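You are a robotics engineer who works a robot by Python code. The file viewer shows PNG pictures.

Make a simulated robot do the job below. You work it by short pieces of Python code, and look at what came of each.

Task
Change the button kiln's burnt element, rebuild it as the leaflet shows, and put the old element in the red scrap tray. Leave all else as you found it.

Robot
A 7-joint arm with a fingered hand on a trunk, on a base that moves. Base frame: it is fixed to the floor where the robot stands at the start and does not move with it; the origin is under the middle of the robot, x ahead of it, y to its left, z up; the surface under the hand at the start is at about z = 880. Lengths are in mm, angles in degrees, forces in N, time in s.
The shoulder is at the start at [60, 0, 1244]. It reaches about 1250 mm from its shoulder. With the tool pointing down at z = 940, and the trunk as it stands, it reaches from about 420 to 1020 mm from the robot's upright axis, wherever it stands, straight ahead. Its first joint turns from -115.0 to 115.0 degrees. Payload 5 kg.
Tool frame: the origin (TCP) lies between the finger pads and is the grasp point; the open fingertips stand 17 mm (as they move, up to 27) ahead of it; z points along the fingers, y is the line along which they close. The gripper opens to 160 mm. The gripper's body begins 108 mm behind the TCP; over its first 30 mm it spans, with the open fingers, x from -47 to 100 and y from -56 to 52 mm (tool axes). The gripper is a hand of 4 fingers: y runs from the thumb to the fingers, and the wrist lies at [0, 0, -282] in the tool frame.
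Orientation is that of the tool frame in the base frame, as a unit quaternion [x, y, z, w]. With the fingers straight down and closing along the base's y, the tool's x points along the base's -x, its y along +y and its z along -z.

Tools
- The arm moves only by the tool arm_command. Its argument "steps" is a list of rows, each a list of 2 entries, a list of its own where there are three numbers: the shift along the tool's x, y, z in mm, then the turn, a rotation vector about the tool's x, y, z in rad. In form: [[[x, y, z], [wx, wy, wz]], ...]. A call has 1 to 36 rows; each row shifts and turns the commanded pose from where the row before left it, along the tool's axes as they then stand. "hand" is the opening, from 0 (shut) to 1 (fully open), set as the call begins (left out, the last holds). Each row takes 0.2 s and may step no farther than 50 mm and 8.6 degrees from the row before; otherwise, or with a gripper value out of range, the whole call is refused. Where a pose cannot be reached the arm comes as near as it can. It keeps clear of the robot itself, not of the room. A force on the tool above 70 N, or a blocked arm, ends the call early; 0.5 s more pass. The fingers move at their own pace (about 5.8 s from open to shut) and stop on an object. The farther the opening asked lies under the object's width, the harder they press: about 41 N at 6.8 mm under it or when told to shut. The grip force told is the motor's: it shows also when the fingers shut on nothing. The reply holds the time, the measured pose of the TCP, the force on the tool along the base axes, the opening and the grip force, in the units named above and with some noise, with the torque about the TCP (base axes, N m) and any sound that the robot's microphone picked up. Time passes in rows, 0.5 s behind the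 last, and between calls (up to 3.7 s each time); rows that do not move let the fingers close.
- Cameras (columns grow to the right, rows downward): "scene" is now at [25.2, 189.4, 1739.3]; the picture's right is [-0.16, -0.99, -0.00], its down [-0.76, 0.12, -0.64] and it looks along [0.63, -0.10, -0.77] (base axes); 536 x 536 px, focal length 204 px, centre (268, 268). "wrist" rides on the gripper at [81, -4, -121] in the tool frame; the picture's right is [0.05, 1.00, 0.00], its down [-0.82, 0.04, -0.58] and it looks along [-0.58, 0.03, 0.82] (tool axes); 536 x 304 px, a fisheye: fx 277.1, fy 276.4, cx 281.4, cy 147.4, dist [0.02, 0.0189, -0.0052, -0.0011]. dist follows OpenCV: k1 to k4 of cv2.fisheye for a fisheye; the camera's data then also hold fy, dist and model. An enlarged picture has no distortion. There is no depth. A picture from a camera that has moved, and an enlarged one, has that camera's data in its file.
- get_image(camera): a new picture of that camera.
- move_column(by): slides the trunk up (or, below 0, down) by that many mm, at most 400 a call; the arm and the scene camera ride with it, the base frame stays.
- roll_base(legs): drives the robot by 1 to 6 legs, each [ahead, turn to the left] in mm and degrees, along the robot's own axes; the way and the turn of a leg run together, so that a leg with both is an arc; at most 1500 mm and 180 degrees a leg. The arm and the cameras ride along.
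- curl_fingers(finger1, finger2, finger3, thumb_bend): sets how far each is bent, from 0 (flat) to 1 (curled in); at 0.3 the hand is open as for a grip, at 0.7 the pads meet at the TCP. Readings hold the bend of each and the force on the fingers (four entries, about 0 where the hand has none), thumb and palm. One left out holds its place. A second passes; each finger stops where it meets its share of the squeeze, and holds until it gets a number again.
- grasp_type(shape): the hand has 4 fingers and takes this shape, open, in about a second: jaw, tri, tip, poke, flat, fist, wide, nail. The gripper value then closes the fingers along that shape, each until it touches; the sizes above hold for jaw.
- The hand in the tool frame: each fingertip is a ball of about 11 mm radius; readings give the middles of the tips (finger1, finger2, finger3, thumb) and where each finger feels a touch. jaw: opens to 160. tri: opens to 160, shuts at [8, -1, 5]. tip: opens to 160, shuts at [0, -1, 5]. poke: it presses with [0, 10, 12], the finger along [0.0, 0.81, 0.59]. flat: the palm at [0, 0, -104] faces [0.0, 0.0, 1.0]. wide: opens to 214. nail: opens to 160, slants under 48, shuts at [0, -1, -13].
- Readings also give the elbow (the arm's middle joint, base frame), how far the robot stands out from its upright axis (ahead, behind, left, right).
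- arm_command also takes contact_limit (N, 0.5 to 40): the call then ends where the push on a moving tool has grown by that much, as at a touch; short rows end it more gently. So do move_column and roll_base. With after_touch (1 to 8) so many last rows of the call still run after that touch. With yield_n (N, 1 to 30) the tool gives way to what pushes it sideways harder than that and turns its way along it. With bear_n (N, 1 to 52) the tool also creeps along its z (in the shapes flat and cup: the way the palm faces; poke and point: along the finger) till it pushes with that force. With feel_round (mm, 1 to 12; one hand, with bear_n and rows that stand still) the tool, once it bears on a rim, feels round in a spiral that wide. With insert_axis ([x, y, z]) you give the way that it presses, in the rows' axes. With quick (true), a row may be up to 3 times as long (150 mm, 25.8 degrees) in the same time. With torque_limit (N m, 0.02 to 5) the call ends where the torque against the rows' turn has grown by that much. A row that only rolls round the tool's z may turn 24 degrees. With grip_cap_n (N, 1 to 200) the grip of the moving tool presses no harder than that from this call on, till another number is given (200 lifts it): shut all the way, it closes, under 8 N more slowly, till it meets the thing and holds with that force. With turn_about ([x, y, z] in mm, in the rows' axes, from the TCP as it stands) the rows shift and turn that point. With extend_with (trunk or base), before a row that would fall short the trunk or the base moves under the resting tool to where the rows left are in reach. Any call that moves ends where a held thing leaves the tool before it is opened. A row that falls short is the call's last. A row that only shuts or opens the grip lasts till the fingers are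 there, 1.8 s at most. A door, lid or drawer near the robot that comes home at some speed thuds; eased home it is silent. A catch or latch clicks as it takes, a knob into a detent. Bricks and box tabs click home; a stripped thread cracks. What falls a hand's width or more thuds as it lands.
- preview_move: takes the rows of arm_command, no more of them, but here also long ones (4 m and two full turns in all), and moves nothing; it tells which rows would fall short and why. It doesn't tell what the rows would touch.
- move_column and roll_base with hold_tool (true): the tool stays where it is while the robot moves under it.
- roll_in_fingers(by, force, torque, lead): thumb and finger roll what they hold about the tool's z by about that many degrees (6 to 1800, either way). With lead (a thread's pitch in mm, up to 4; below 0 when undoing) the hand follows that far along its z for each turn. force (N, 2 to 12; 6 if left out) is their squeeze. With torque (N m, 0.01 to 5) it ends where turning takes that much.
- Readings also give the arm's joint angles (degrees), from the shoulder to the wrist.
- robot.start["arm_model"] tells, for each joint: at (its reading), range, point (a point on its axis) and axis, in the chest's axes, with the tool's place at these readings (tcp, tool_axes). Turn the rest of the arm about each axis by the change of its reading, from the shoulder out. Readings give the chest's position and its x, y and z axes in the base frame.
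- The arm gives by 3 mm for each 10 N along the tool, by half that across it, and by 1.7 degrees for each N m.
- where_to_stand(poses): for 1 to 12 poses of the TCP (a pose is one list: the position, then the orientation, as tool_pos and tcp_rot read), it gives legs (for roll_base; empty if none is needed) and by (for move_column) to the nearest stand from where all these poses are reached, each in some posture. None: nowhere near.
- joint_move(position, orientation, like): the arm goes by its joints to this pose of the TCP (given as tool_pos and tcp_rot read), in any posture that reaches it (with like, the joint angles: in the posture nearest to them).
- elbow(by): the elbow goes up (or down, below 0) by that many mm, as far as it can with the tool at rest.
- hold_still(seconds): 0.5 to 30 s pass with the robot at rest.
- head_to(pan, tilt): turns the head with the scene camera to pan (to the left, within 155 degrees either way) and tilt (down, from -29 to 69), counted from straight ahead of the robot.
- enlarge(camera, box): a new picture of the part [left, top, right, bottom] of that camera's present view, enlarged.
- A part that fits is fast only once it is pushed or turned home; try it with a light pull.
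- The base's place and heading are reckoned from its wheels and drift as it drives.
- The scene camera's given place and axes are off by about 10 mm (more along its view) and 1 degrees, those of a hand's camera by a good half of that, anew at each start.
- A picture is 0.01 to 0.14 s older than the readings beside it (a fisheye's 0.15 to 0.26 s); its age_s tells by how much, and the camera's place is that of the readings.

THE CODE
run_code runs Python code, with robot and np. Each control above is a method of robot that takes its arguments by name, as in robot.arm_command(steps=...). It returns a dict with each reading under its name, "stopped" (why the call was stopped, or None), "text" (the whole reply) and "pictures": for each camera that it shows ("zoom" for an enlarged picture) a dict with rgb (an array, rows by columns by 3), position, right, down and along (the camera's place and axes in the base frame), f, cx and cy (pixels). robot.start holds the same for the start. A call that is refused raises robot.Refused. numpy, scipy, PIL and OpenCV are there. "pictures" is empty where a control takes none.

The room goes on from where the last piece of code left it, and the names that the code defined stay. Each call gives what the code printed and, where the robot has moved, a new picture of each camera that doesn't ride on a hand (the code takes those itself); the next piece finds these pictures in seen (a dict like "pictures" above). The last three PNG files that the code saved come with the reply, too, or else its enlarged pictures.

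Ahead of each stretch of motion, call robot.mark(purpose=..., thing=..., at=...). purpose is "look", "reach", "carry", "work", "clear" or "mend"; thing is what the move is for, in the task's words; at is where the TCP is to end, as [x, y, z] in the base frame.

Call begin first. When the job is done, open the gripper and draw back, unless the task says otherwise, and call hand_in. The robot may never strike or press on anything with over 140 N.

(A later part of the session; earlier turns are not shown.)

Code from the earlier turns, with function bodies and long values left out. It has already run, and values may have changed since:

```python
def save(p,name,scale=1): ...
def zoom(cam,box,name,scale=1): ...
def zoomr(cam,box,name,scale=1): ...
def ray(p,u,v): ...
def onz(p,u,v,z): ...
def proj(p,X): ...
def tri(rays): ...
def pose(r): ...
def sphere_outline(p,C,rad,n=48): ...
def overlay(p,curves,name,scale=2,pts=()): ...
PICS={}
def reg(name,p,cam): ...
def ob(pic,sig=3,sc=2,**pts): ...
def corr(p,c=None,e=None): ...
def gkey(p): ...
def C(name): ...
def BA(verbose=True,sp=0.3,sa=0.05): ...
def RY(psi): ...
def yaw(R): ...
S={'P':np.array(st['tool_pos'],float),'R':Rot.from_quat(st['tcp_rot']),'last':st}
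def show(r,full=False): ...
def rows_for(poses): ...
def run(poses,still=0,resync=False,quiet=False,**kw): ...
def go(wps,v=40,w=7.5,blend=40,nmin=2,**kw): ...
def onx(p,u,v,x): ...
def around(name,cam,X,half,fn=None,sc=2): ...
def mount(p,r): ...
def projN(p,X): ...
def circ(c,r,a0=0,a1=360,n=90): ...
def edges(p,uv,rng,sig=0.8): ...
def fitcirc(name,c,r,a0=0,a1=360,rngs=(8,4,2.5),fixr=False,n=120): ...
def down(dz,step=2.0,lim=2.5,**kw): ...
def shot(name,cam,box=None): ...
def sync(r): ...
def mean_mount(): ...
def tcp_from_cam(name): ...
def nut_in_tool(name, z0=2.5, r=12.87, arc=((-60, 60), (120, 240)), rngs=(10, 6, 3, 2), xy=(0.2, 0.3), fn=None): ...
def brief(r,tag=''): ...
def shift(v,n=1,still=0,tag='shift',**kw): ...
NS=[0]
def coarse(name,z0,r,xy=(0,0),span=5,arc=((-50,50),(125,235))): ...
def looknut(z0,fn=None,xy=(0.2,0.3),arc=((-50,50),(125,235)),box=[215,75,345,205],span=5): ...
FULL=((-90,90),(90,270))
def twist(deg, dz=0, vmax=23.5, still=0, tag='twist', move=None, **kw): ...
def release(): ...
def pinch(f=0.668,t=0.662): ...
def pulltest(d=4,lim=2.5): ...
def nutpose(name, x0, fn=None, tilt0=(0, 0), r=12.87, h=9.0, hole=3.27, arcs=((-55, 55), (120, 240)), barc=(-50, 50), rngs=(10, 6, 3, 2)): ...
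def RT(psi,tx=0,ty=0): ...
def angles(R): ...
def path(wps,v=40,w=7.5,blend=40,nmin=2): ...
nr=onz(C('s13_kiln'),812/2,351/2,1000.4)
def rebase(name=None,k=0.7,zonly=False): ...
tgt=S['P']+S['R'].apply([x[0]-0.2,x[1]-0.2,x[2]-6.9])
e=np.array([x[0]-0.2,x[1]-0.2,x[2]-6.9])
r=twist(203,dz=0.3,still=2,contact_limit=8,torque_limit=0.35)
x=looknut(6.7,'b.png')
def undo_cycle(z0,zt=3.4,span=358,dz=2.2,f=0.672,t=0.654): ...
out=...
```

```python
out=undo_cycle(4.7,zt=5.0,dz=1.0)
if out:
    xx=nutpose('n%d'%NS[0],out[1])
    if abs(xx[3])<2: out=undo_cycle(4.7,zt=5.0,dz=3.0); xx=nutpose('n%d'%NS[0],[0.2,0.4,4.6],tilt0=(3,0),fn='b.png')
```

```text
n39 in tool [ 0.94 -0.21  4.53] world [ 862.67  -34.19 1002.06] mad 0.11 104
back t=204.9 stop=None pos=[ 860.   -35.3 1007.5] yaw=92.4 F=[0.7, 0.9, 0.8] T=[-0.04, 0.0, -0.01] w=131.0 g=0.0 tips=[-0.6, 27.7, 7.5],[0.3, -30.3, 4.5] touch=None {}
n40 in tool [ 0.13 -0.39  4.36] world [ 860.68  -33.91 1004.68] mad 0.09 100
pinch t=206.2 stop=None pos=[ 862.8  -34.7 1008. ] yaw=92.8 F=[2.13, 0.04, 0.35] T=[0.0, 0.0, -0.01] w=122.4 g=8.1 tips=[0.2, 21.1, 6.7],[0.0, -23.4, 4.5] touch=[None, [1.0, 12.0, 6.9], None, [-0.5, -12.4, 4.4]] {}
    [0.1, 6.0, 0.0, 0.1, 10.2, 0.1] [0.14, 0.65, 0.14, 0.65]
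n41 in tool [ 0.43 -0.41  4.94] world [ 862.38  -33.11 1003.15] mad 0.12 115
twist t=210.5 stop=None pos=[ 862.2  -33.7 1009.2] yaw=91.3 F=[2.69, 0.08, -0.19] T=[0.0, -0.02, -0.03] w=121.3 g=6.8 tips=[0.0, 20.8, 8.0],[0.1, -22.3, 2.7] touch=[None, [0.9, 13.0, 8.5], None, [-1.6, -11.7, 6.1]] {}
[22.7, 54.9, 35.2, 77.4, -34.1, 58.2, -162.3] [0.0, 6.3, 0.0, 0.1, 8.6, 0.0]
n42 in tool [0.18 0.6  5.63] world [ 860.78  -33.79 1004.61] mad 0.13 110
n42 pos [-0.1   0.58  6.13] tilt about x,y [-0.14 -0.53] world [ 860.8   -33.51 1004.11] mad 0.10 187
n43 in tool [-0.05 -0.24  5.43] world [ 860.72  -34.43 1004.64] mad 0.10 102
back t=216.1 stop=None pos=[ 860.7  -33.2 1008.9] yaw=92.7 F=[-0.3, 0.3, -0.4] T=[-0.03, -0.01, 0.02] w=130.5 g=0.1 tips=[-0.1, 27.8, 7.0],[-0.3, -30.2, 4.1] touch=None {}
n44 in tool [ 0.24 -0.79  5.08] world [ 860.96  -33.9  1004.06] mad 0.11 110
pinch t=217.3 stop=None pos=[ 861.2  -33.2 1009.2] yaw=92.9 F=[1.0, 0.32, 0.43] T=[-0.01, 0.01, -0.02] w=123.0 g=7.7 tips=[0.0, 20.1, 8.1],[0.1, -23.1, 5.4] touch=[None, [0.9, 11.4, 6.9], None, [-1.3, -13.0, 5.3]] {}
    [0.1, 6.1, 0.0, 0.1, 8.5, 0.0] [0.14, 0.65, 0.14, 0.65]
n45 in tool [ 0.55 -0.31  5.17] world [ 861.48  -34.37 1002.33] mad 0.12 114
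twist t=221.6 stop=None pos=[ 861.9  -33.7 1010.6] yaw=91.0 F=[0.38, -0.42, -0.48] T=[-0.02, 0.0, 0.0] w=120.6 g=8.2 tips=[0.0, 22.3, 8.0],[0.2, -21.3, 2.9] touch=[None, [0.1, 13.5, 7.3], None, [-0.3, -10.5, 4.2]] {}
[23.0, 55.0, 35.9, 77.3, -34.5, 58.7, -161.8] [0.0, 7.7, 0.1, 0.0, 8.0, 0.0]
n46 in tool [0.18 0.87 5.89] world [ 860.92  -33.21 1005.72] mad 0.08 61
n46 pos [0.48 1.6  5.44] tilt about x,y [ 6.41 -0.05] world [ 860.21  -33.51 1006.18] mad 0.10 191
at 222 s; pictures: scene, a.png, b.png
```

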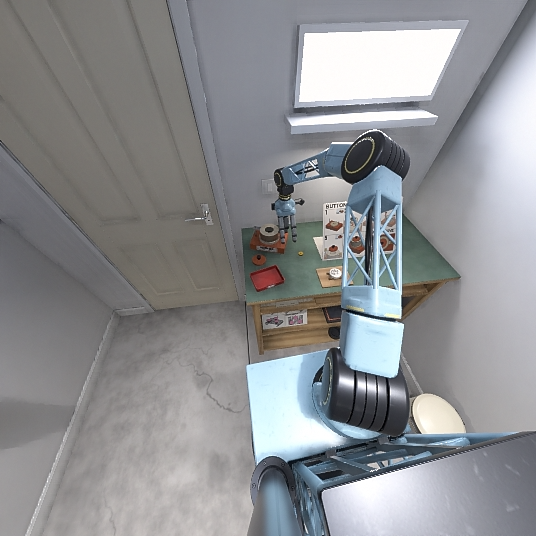

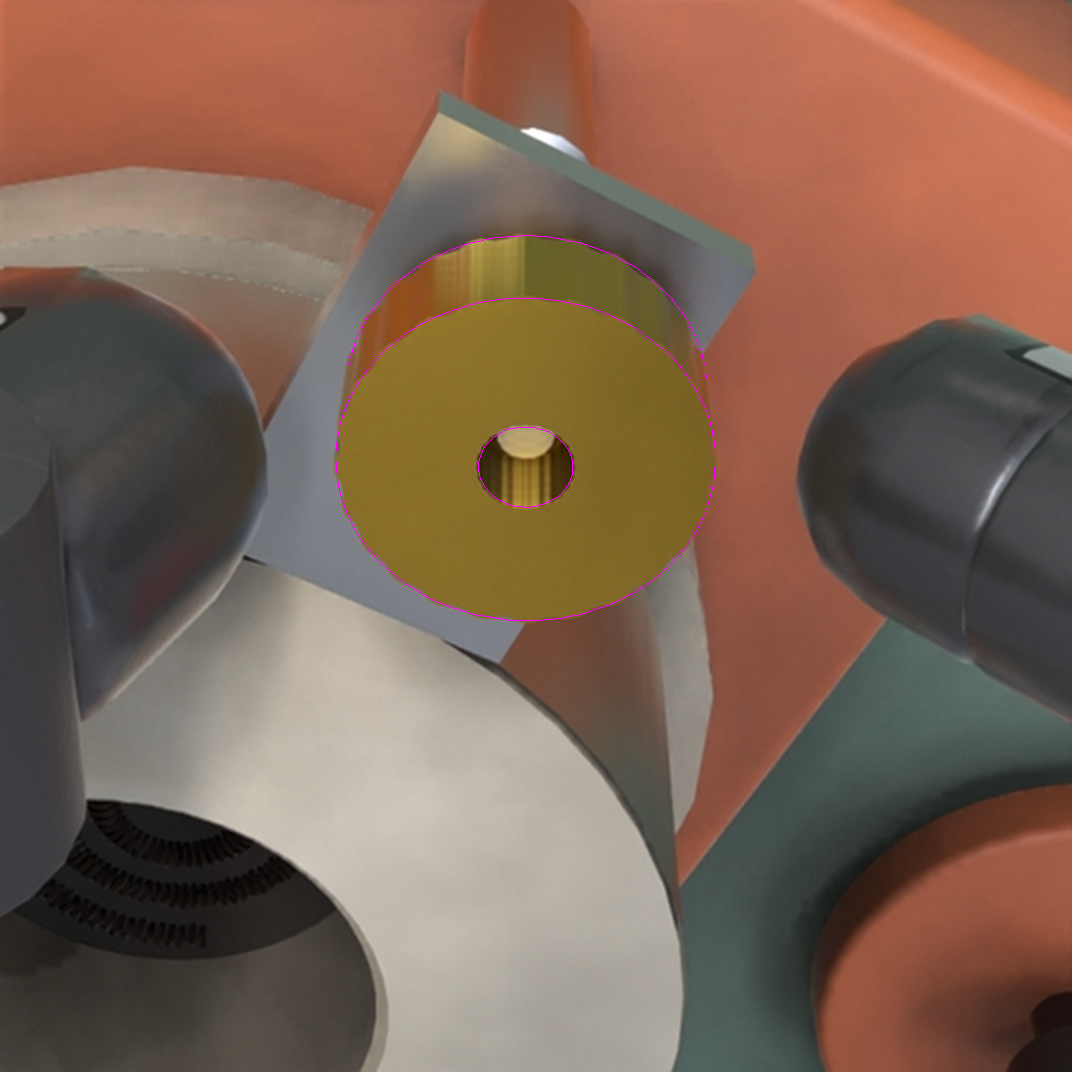

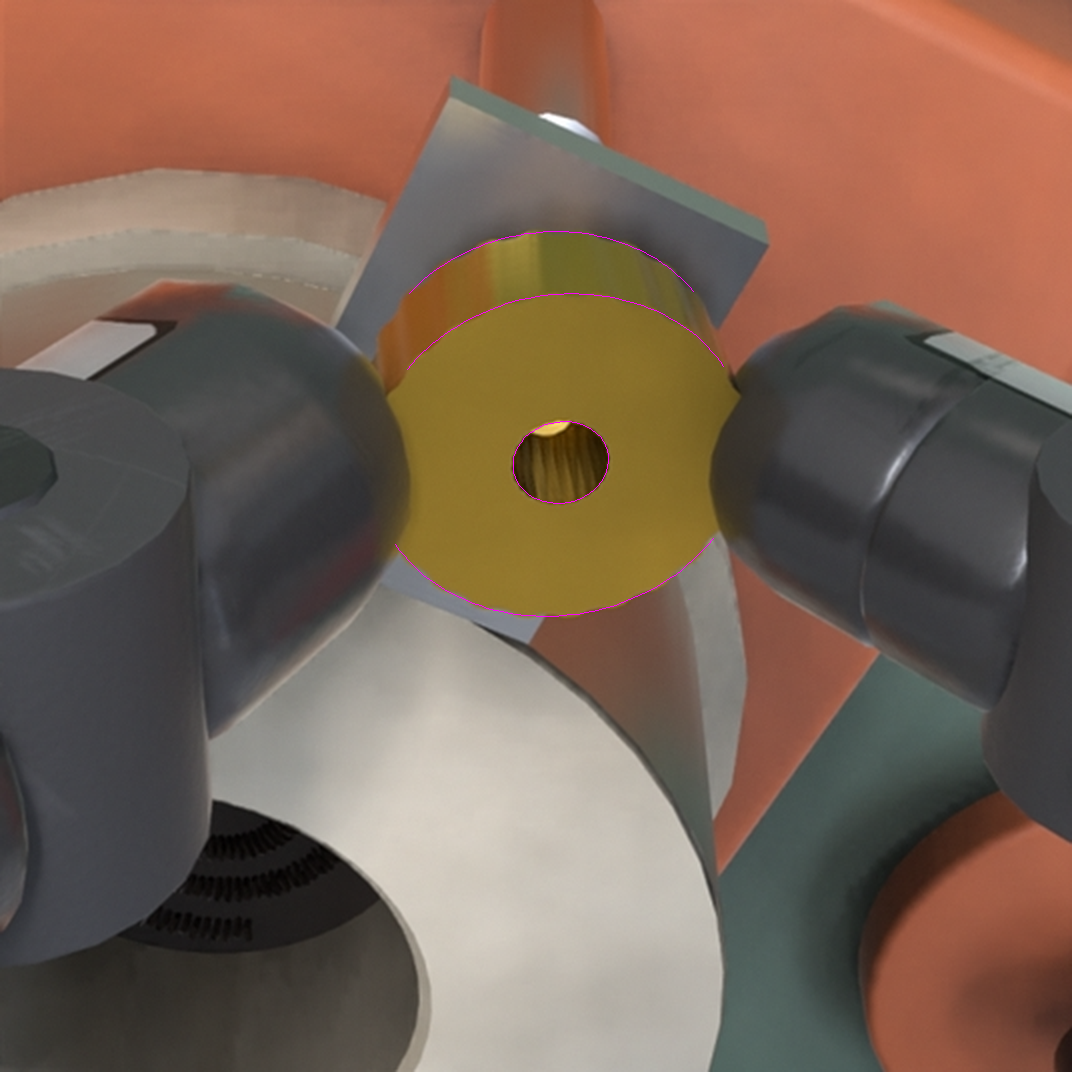

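```python
rebase('n%d'%NS[0],k=0.5)
robot.mark(purpose='carry',thing="right thumb nut",at=[792,-80,900])
P=S['P'].copy()
r=go([(P+[0,0,13],yaw(S['R']))],v=5,contact_limit=3,quiet=True); brief(r,'lift')
if not r['stopped']:
    r=go([((792,-80,1030),64,-3),((792,-80,908),60,-3)],v=28,blend=35,still=1)
    shot('n47','wrist',[215,75,345,205]); nutpose('n47',[0.4,1.6,5.4],'a.png',tilt0=(6,0)); NS[0]=47
    r=down(12,1.0,2.0,quiet=True); brief(r,'down')
    shot('n48','wrist',[215,75,345,205]); nutpose('n48',[0.4,1.6,5.4],'b.png',tilt0=(6,0)); NS[0]=48
```

```text
rebase [-0.2   0.25 -0.54]
lift t=223.0 stop=None pos=[ 861.4  -34.9 1023.8] yaw=90.8 F=[-0.1, 0.3, 0.1] T=[-0.01, 0.0, 0.03] w=120.6 g=7.8 tips=[0.0, 22.3, 8.0],[0.2, -21.3, 2.9] touch=[None, [-0.2, 14.0, 7.0], None, [-0.8, -10.9, 4.5]] {}
t=225.4 stop=None pos=[791.5 -82.  910. ] yaw=60.00 tilt=[-2.71  1.48] cmd=[792. -80. 908.] F=[-0.1, -0.1, -0.3] T=[0.02, -0.04, 0.0] w=120.6 g=7.8 ff=[0.0, 7.7, 0.1, 0.0, 7.8, 0.1]
    {'fingertips': [[30.6, 110.4, -3.5], [0.0, 22.3, 8.0], [-28.9, 111.5, -3.7], [0.2, -21.3, 2.9]], 'touch': [None, [0.2, 14.1, 6.8], None, [-1.4, -10.9, 4.0]], "joints allow a turn about the tool's z of": [360.0, -50.0]}
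n47 pos [0.43 2.03 5.33] tilt about x,y [7.7  0.26] world [788.19 -81.04 904.64] mad 0.09 194
down t=228.2 stop=stopped in row 11: the force on the tool changed by as much as was asked; the commanded pose now lies on the row's line, as far along as the tool got pos=[791.6 -81.5 902.4] yaw=60.2 F=[-2.0, 0.5, 7.5] T=[-0.06, -0.12, -0.01] w=125.7 g=6.6 tips=[0.2, 18.9, 8.7],[0.3, -25.7, 5.8] touch=[None, [1.8, 10.0, 8.2], None, [-0.3, -24.2, 15.7]] {}
n48 pos [0.45 0.45 5.78] tilt about x,y [ 2.92 -0.29] world [789.71 -79.58 895.18] mad 0.09 197
at 228 s; pictures: scene, a.png, b.png
```

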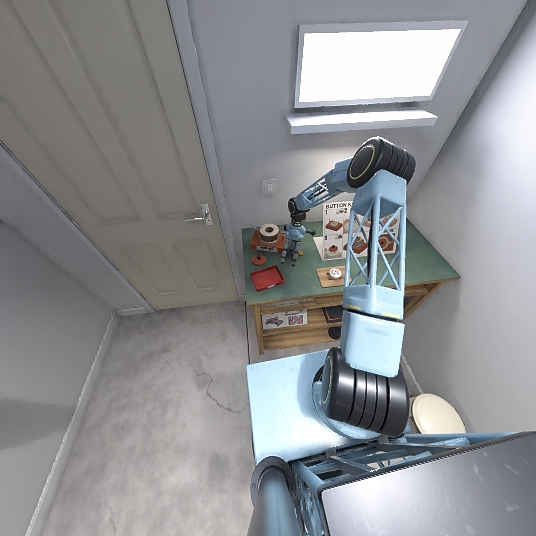

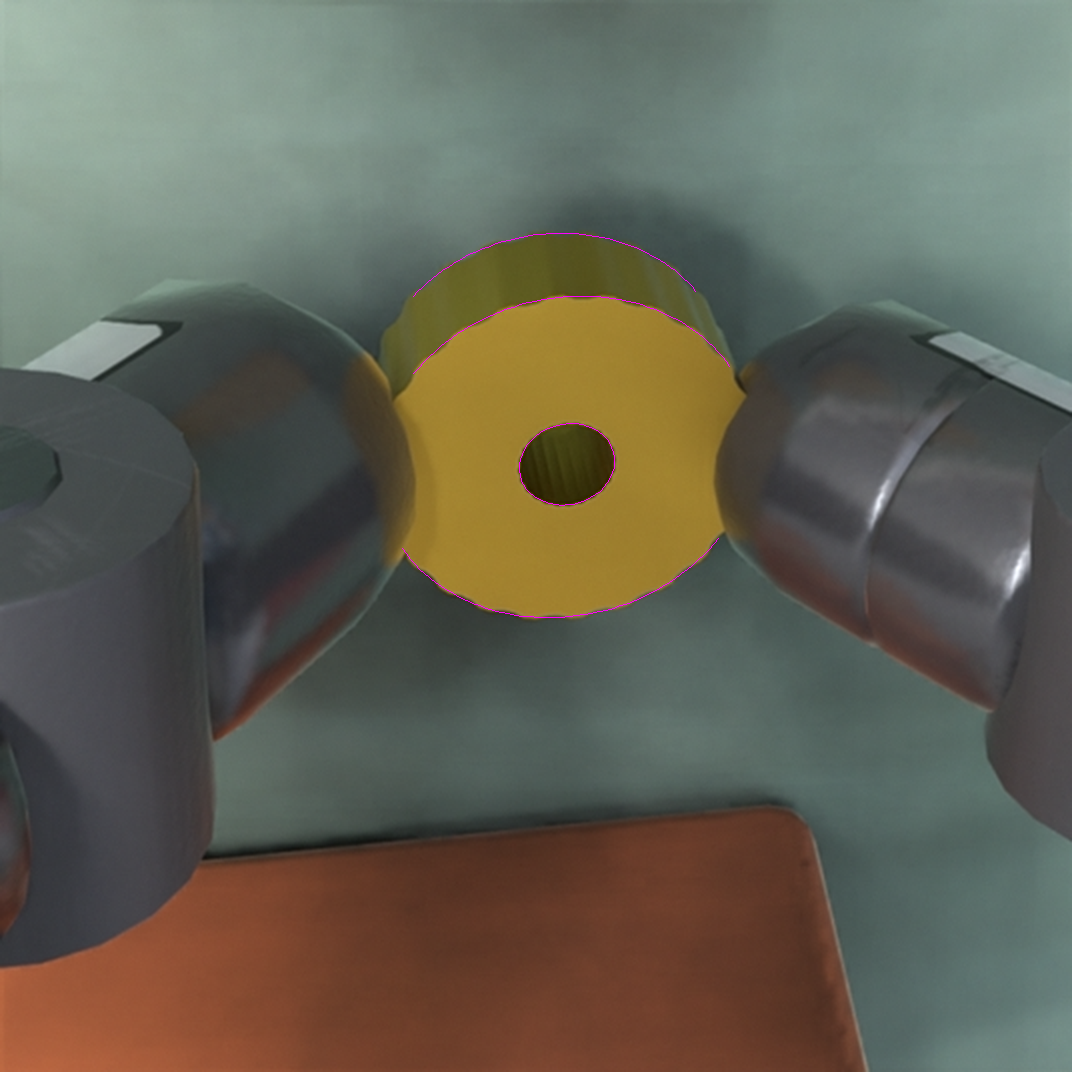

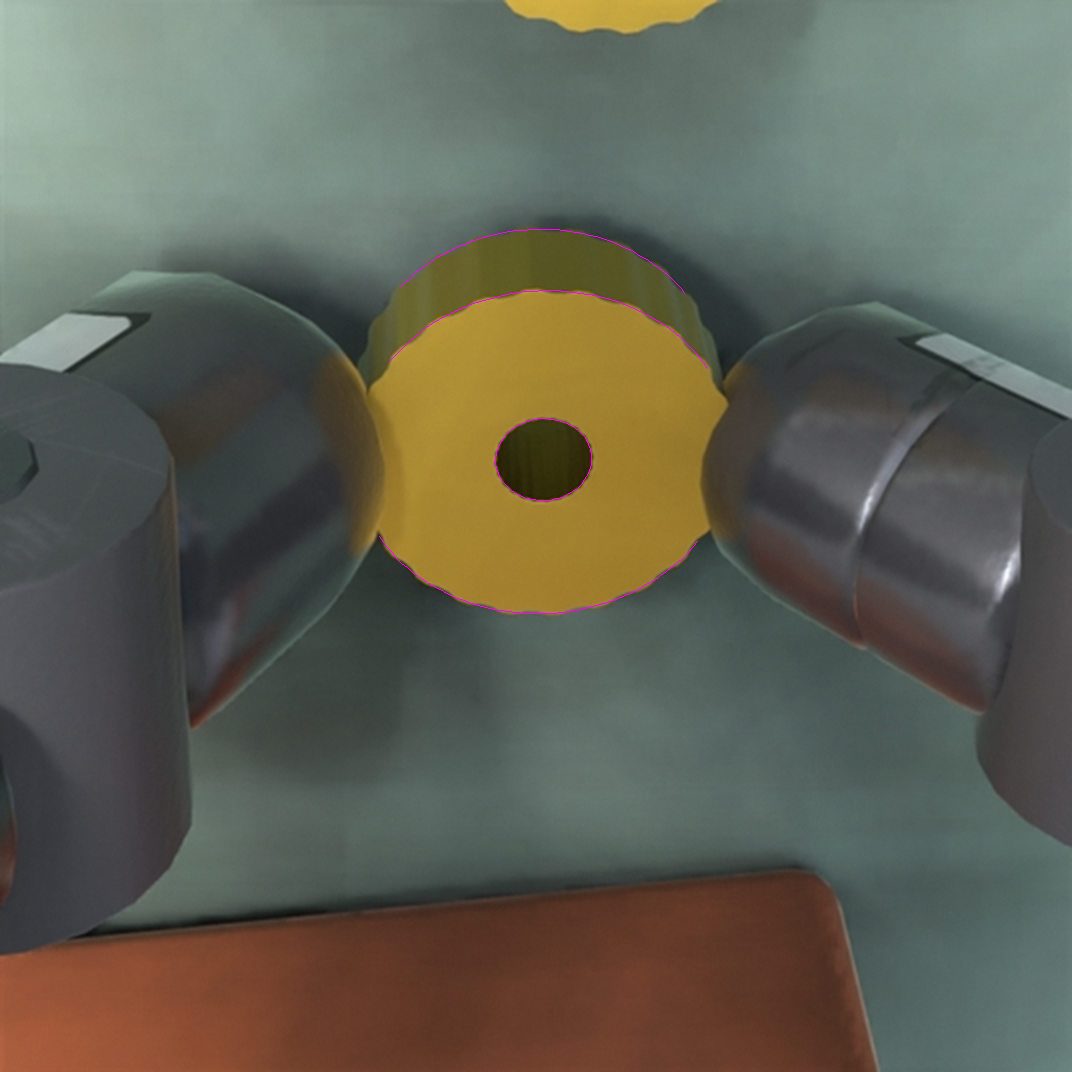

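```python
S['P'][2]=899.0
robot.mark(purpose='clear',thing="right thumb nut",at=[792,-80,950])
r=run([(S['P']+[0,0,1.5],S['R'])],still=2,hand=0.27,quiet=True); brief(r,'open')
shot('n49','wrist',[215,45,345,175]); xb=nutpose('n49',[0.4,0.5,6.8],'a.png',tilt0=(3,0),rngs=(14,10,6,3,2)); NS[0]=49
KC=np.array([891.9,39.8])
robot.mark(purpose='reach',thing="kiln's chamber",at=[892,40,971])
r=go([((792,-80,1040),52,0),((KC[0],KC[1],1040),30.4,0)],v=32,blend=45,still=1)
r=robot.grasp_type(shape='jaw'); S['last']=r; show(r)
shot('w14','wrist'); save(shot('w14_k','wrist',[150,0,410,260]),'b.png',2); rebase('w14')
save(shot('s14','scene',[245,210,315,280]),'c.png',2)
```

```text
open t=229.3 stop=None pos=[792.  -81.6 901.2] yaw=60.2 F=[-1.2, 0.6, 3.03] T=[-0.02, 0.0, 0.0] w=36.6 g=0.0 tips=[0.2, 27.8, 6.4],[0.0, -32.9, 5.1] touch=[None, None, None, [0.0, -36.2, 18.8]] {}
n49 pos [ 0.54 -0.12  7.07] tilt about x,y [ 3.24 -0.32] world [791.11 -81.75 893.29] mad 0.09 198
t=232.2 stop=None pos=[ 892.4   38.  1040.4] yaw=30.49 tilt=[-0.19 -0.17] cmd=[ 891.9   39.8 1040. ] F=[0.8, -0.6, -0.3] T=[-0.02, 0.0, 0.0] w=45.1 g=0.0 ff=[0.1, 0.0, 0.0, 0.0, 0.0, 0.0]
    {'fingertips': [[29.8, 125.6, -14.9], [0.1, 31.5, 5.5], [-30.3, 124.4, -14.5], [-0.2, -34.7, 3.4]], "joints allow a turn about the tool's z of": [320.0, -80.0]}
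t=233.1 stop=None pos=[ 892.    38.2 1040.7] yaw=30.49 tilt=[-0.05 -0.25] cmd=[ 891.9   39.8 1040. ] F=[0.0, 0.0, 0.3] T=[-0.01, 0.0, -0.01] w=159.6 g=0.1 ff=[0.0, 0.1, 0.0, 0.0, 0.0, 0.0]
    {'fingertips': [[29.6, 91.5, 6.3], [0.5, 87.7, 7.8], [-30.0, 90.8, 5.7], [0.5, -88.8, 6.4]]}
rebase [ 0.11 -0.79 -0.  ]
at 233 s; pictures: scene, a.png, b.png, c.png
```

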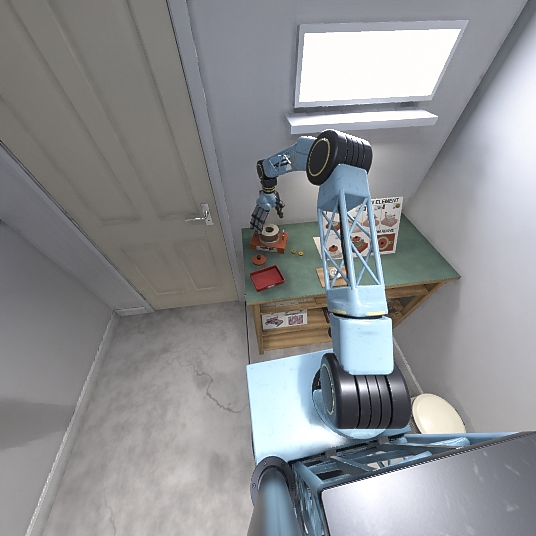

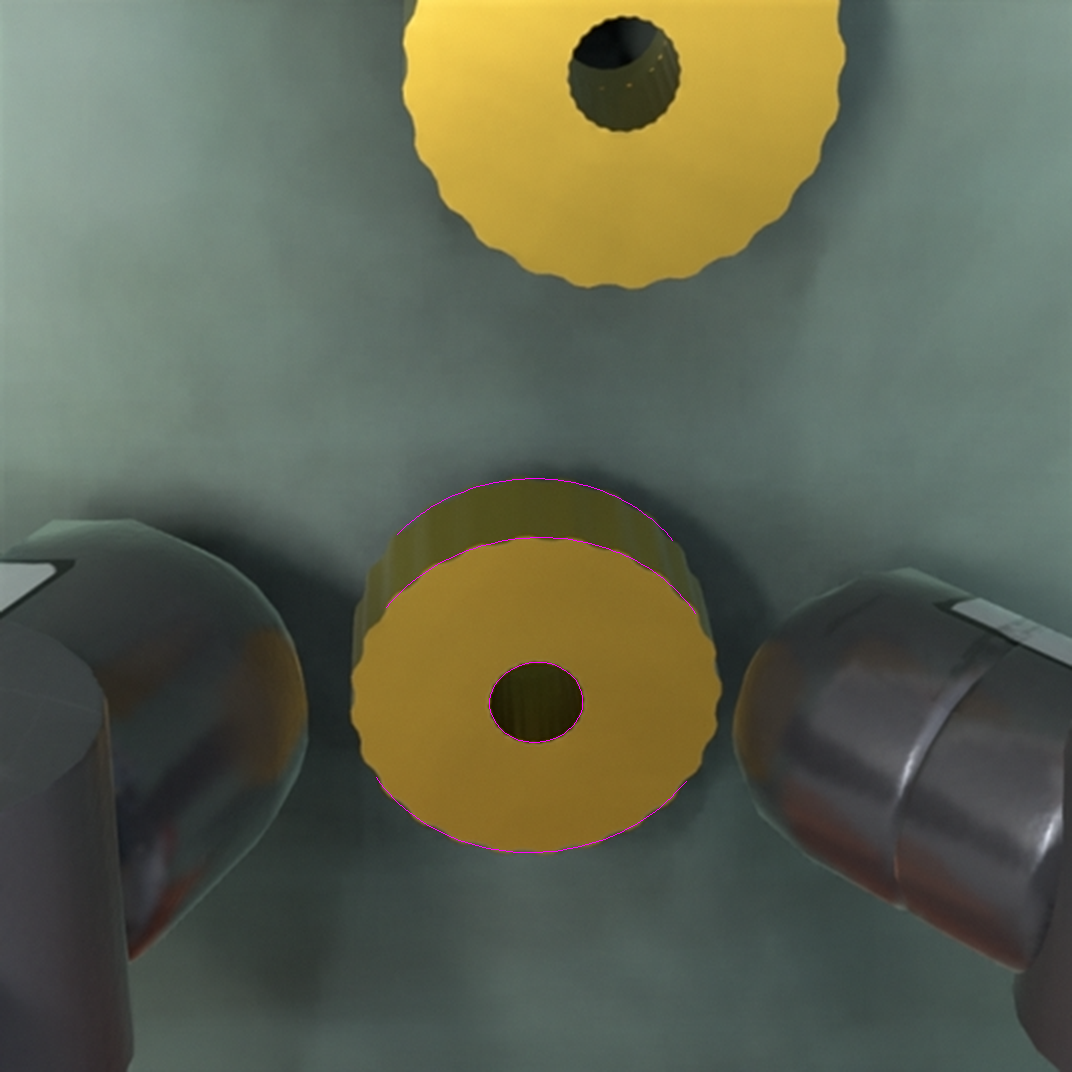

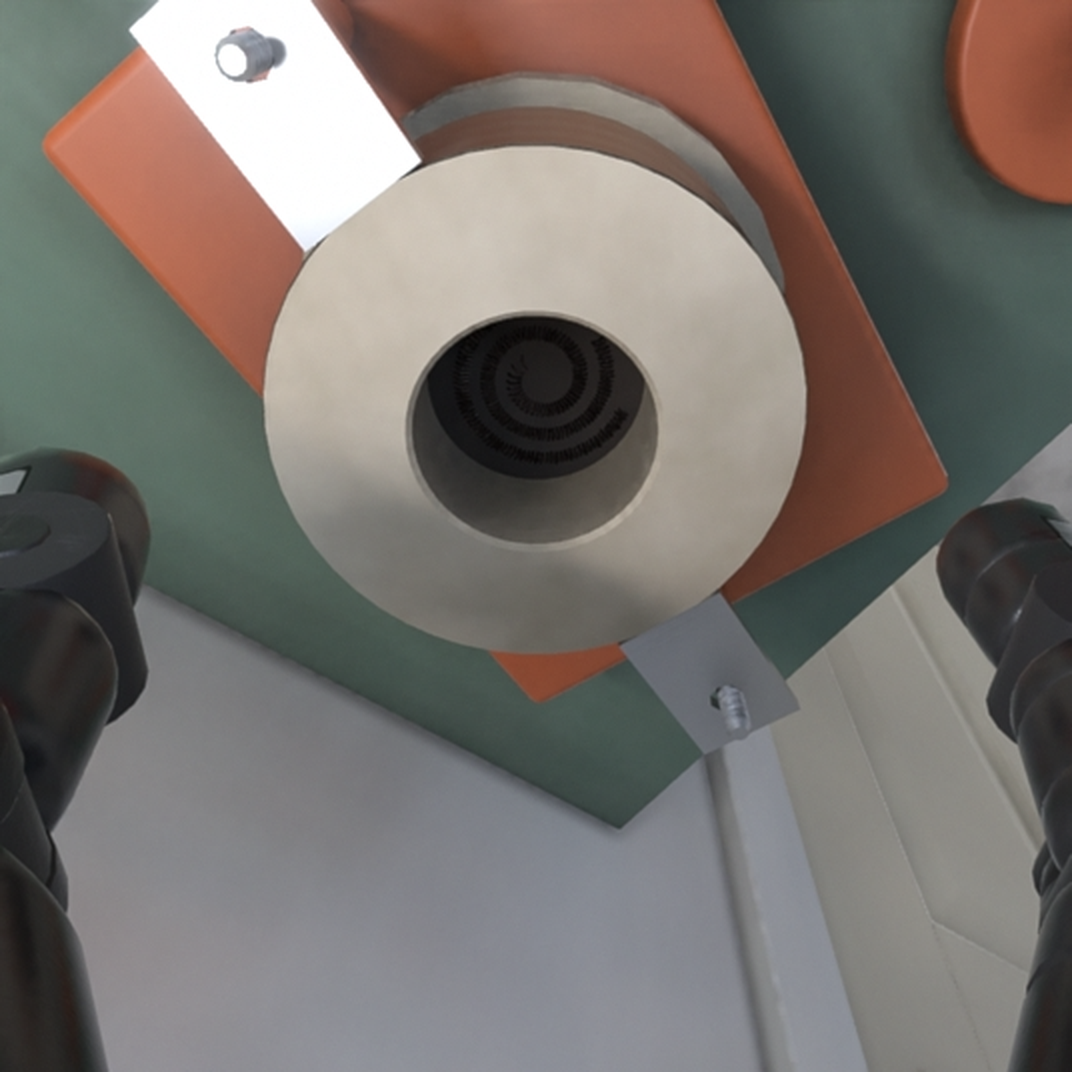

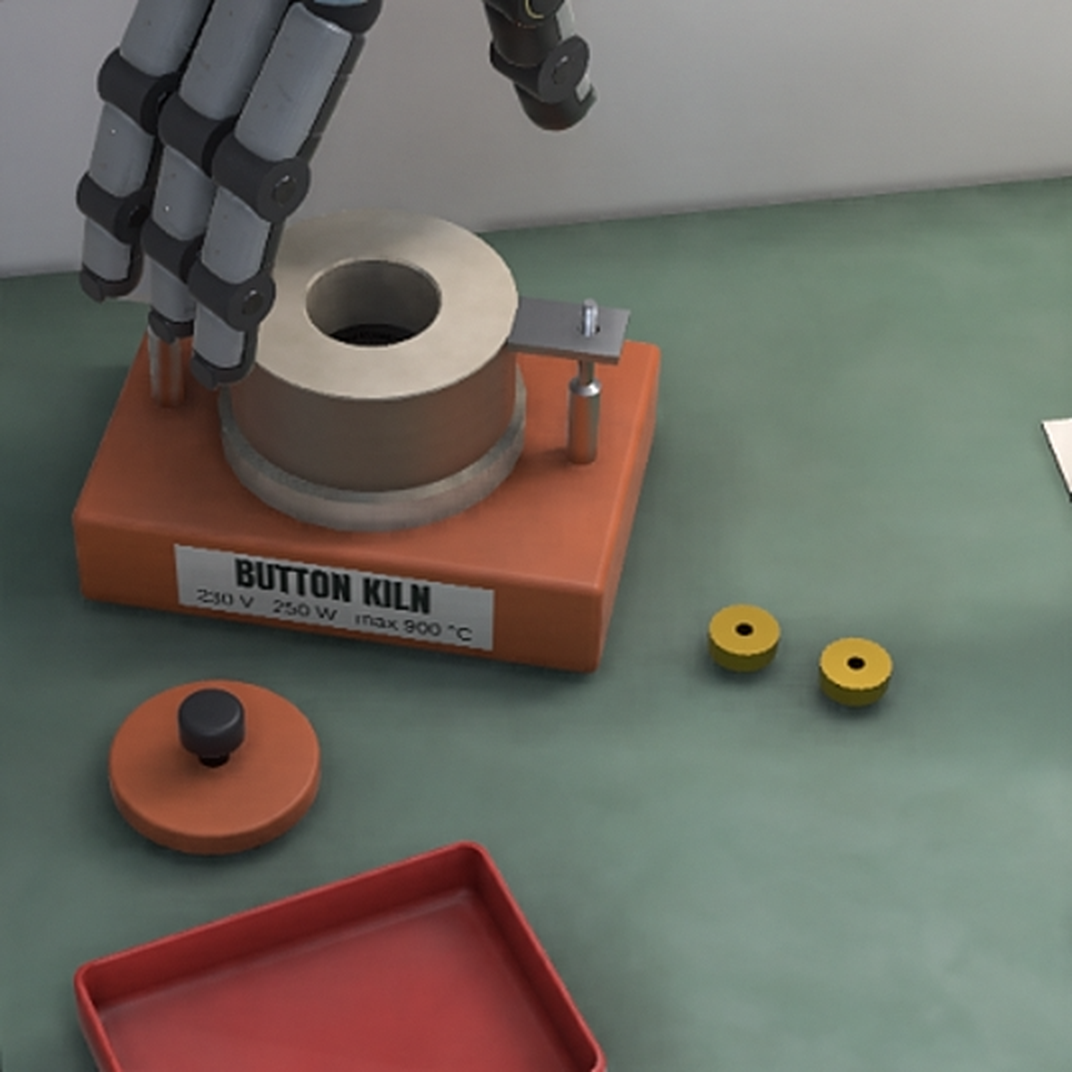

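```python
xc,wc=nut_in_tool('w14_k',z0=54,r=53.1,arc=FULL,rngs=(8,4,2),xy=(0,0.5))
sR=onz(C('w14_k'),232/2,61/2,wc[2]+13); sL=onz(C('w14_k'),739/2,734/2,wc[2]+13); print(sR,sL,np.linalg.norm(sL-sR),(sR+sL)/2,np.degrees(np.arctan2(*(sL-sR)[:2])))
tgt=S['P']+S['R'].apply([xc[0]-0.2,xc[1]-0.3,xc[2]+14])
r=go([(tgt,30.4)],v=20,hand=0.78,still=1)
shot('w15','wrist'); save(PICS['w15'],'a.png',2); shot('w15_k','wrist',[130,0,430,300])
xc,wc=nut_in_tool('w15_k',z0=-14,r=53.1,arc=((-60,60),(130,230)),rngs=(8,4,2),xy=(0,0.5),fn='b.png')
```

```text
w14_k in tool [-2.61 -0.71 53.88] world [894.56  39.76 985.4 ] mad 0.09 114
[863.23 -33.81 998.4 ] [924.21 114.37 998.4 ] 160.2434964113045 [893.72  40.28 998.4 ] 22.368559987585837
t=235.0 stop=None pos=[895.7  38.9 971.8] yaw=30.49 tilt=[-0.05 -0.25] cmd=[894.95  39.56 972.11] F=[0.4, -0.1, 0.2] T=[-0.01, 0.01, 0.01] w=124.2 g=0.0 ff=[0.0, 0.0, 0.0, 0.0, 0.0, 0.0]
    {'fingertips': [[30.3, 72.9, 8.1], [0.2, 71.3, 5.5], [-29.6, 72.9, 7.0], [0.0, -73.4, 5.3]], "joints allow a turn about the tool's z of": [320.0, -80.0]}
w15_k in tool [  0.99   0.52 -14.37] world [893.58  39.29 986.51] mad 0.11 111
at 235 s; pictures: scene, a.png, b.png
```

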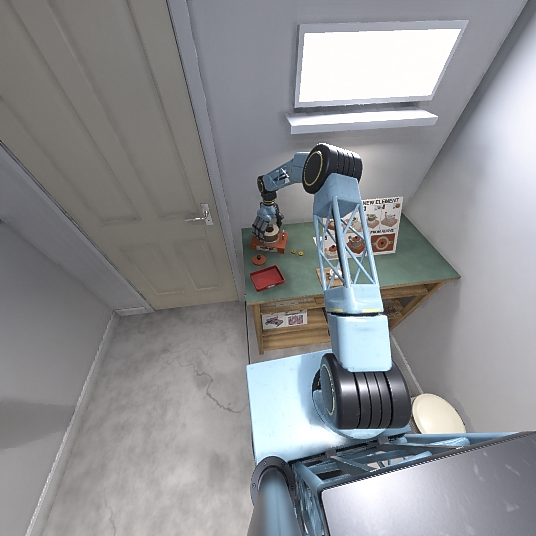

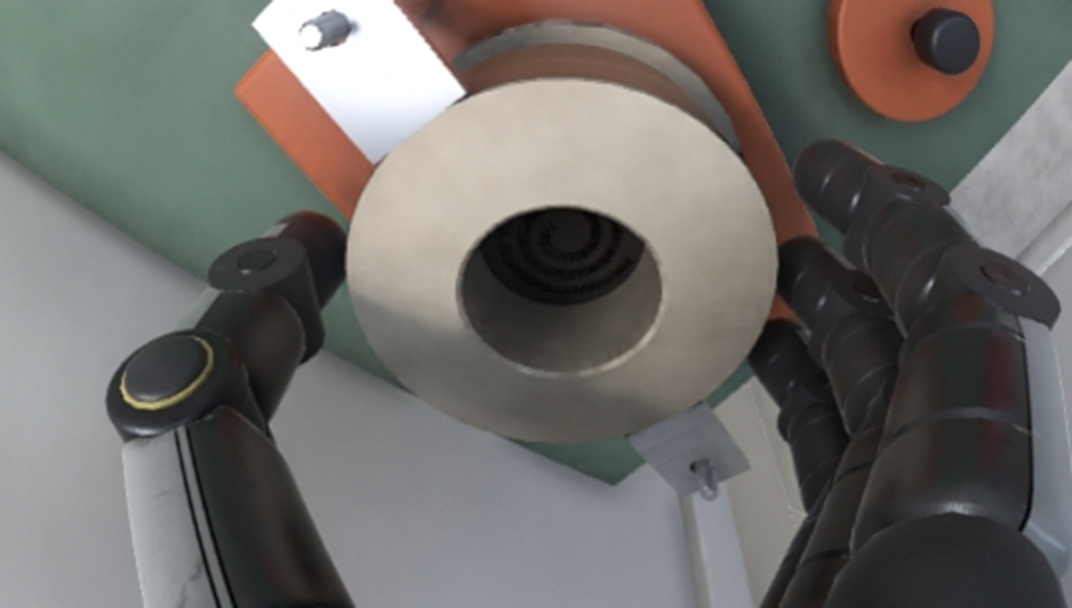

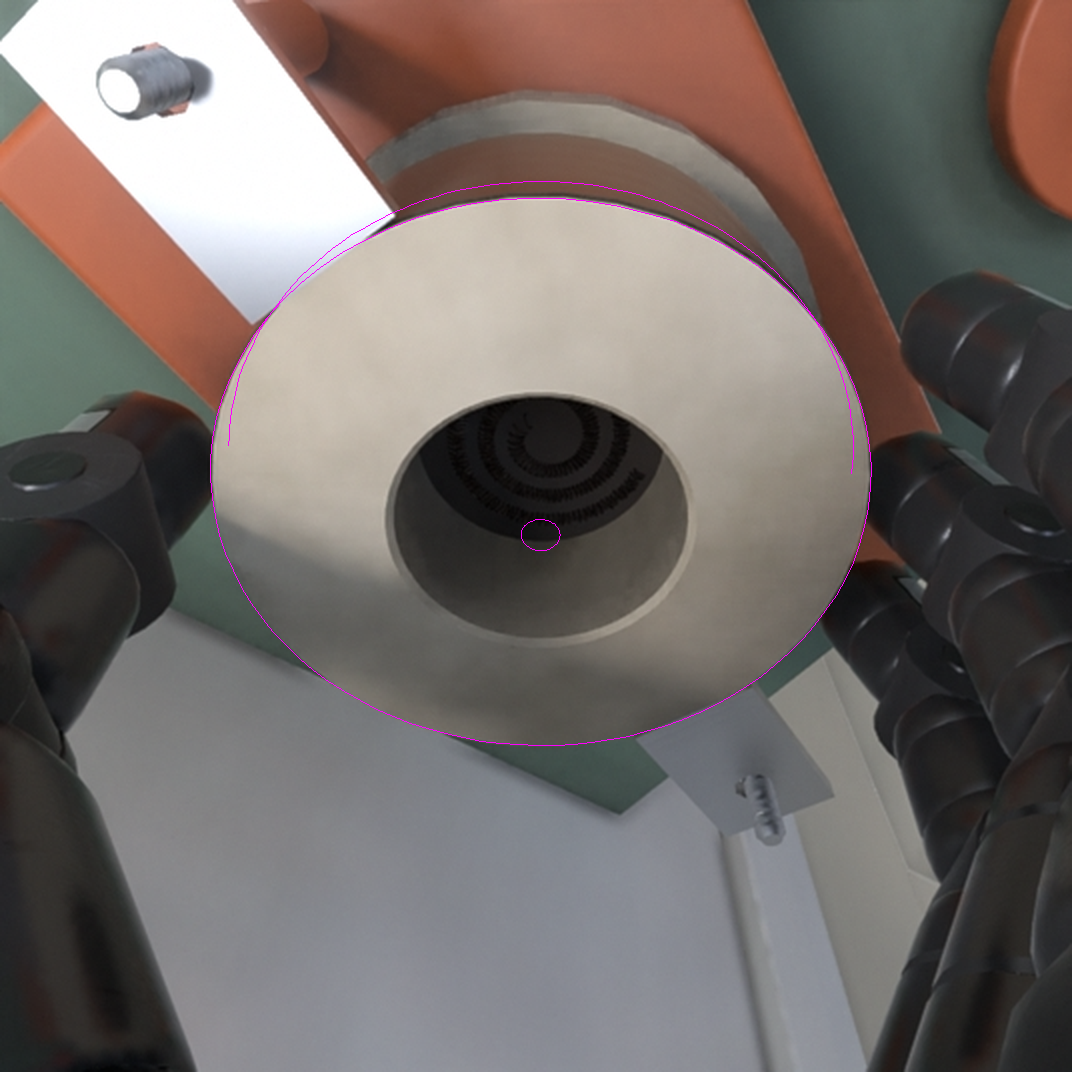

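```python
r=shift([0.4,0,0],still=6,hand=0,grip_cap_n=22,tag='close'); print(r['finger forces'],r['fingertips'])
def chpose(name,x0=(0.5,0.5,-14.3),fn=None,tilt0=(0,0),rngs=(8,5,3,2)):
    return nutpose(name,x0,fn,tilt0,r=53.1,h=0,hole=25.2,arcs=((-60,60),(130,230)),rngs=rngs)
shot('w16_k','wrist',[130,0,430,300])
print(fitcirc('w15_k',wc,25.2,a0=-40,a1=100,rngs=(2,1.5)))
chpose('w15_k',rngs=(3,2)); xg=chpose('w16_k',fn='a.png',rngs=(4,3,2))
save(shot('w16_r','wrist',[125,0,205,80]),'b.png',1);save(shot('w16_l','wrist',[310,195,390,275]),'c.png',1)
```

```text
close t=238.6 stop=None pos=[894.2  38.9 971.3] yaw=30.5 F=[0.4, -0.32, 0.04] T=[0.01, 0.01, 0.01] w=91.6 g=21.6 tips=[-0.6, 60.6, 5.8],[-0.3, -61.3, 4.0] touch=[[26.7, 46.6, 6.0], [0.5, 53.0, 5.6], [-26.0, 46.0, 6.0], [1.8, -51.3, 4.1]] {}
[7.1, 7.6, 6.6, 0.0, 22.2, 0.1] [[29.7, 53.2, 6.1], [-0.6, 60.6, 5.8], [-30.1, 52.9, 6.1], [-0.3, -61.3, 4.0]]
w15_k c [893.6   39.34 986.51] r 25.41 n 105 mad 0.02
(array([893.6 ,  39.34, 986.51]), np.float64(25.41334893261789))
w15_k pos [  1.04   0.42 -14.42] tilt about x,y [-0.09 -0.02] world [893.59  39.17 986.57] mad 0.13 124
w16_k pos [  1.34   0.61 -14.69] tilt about x,y [-0.35  0.09] world [892.67  39.07 986.83] mad 0.10 122
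at 239 s; pictures: scene, a.png, b.png, c.png
```

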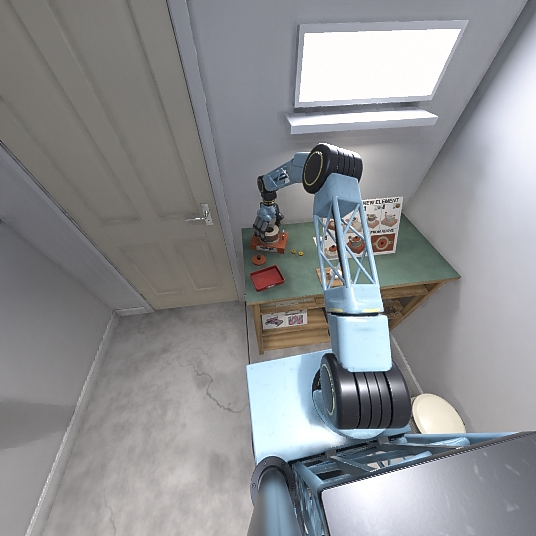

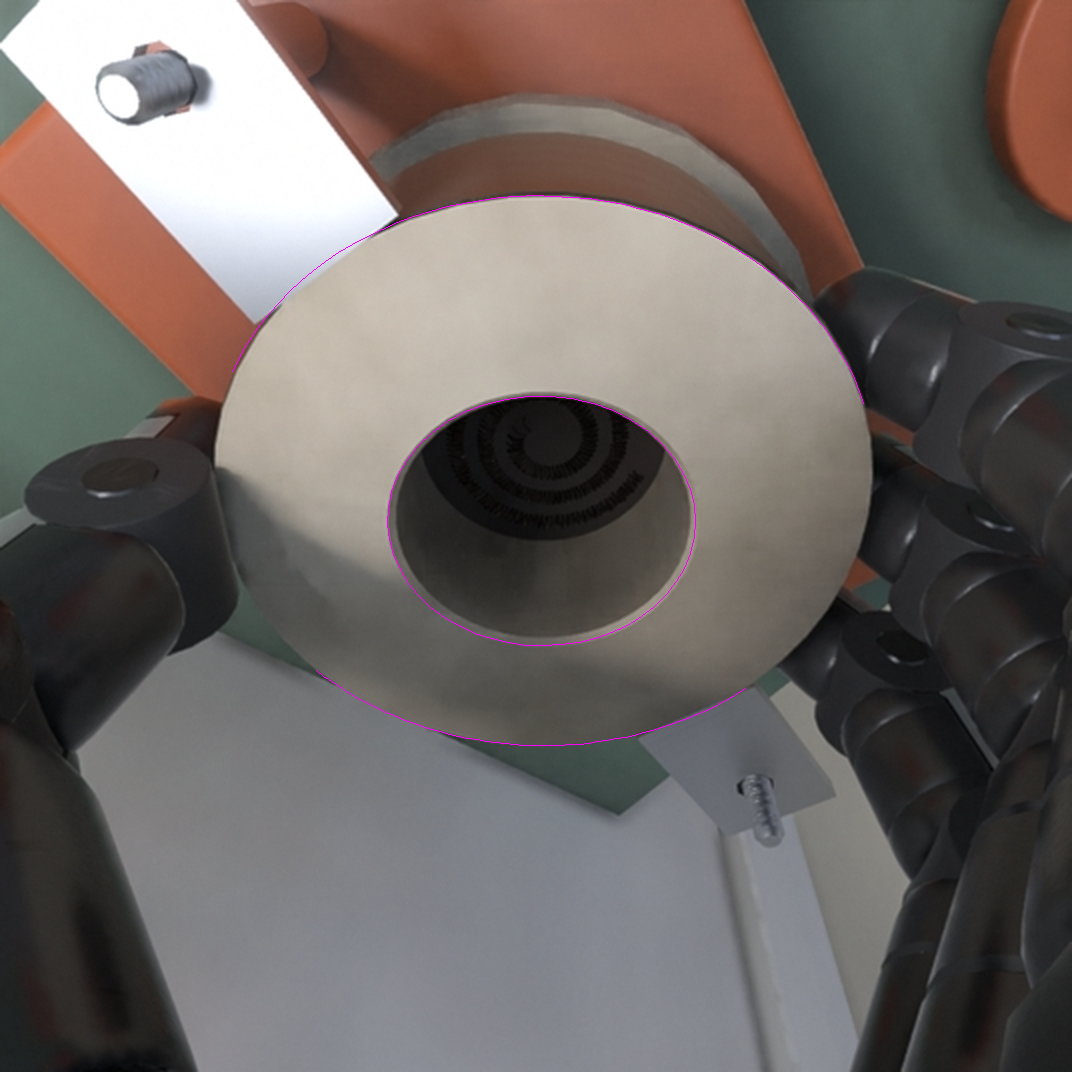

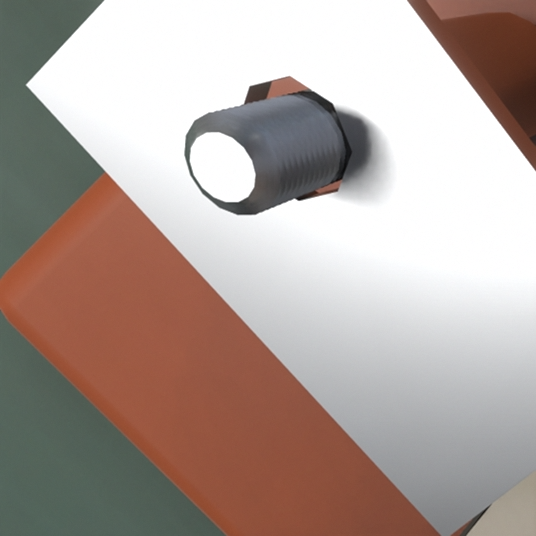

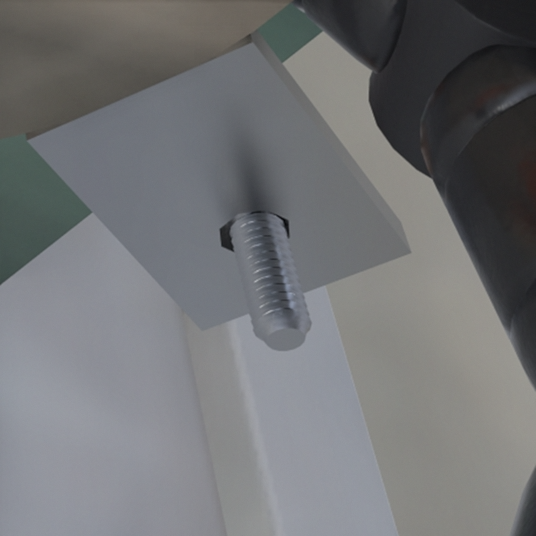

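```python
CH_GRIP=(S['P'].copy(),S['R'])
robot.mark(purpose='carry',thing="kiln's chamber",at=[650,-95,910])
r=go([(S['P']+[0,0,25],30.4)],v=4,contact_limit=12,still=2)
shot('w17_k','wrist',[130,0,430,300]); xg=chpose('w17_k',fn='a.png',rngs=(6,4,3,2))
save(shot('w17_r','wrist',[125,0,225,100]),'b.png',1);shot('w17_l','wrist',[300,175,400,275])
around('s17','scene',[892,40,980],26,'c.png')
```

```text
t=240.9 stop=None pos=[893.9  38.3 996.7] yaw=30.49 tilt=[-0.05 -0.25] cmd=[894.61  39.36 997.11] F=[0.1, 0.3, -2.8] T=[-0.02, 0.02, 0.0] w=91.9 g=21.6 ff=[7.4, 7.7, 6.7, 0.0, 22.3, 0.0]
    {'mean force': [-0.28, -0.62, -2.42], 'fingertips': [[29.7, 53.2, 6.1], [-0.6, 60.6, 5.8], [-30.1, 52.9, 6.1], [-0.3, -61.3, 4.0]], 'touch': [[26.9, 46.2, 6.1], [-0.7, 52.2, 5.9], [-26.1, 46.0, 5.6], [1.1, -51.4, 4.8]], "joints allow a turn about the tool's z of": [320.0, -80.0]}
w17_k pos [  1.39   0.67 -14.72] tilt about x,y [-0.38  0.15] world [ 894.01   37.7  1011.09] mad 0.08 126
at 241 s; pictures: scene, a.png, b.png, c.png
```

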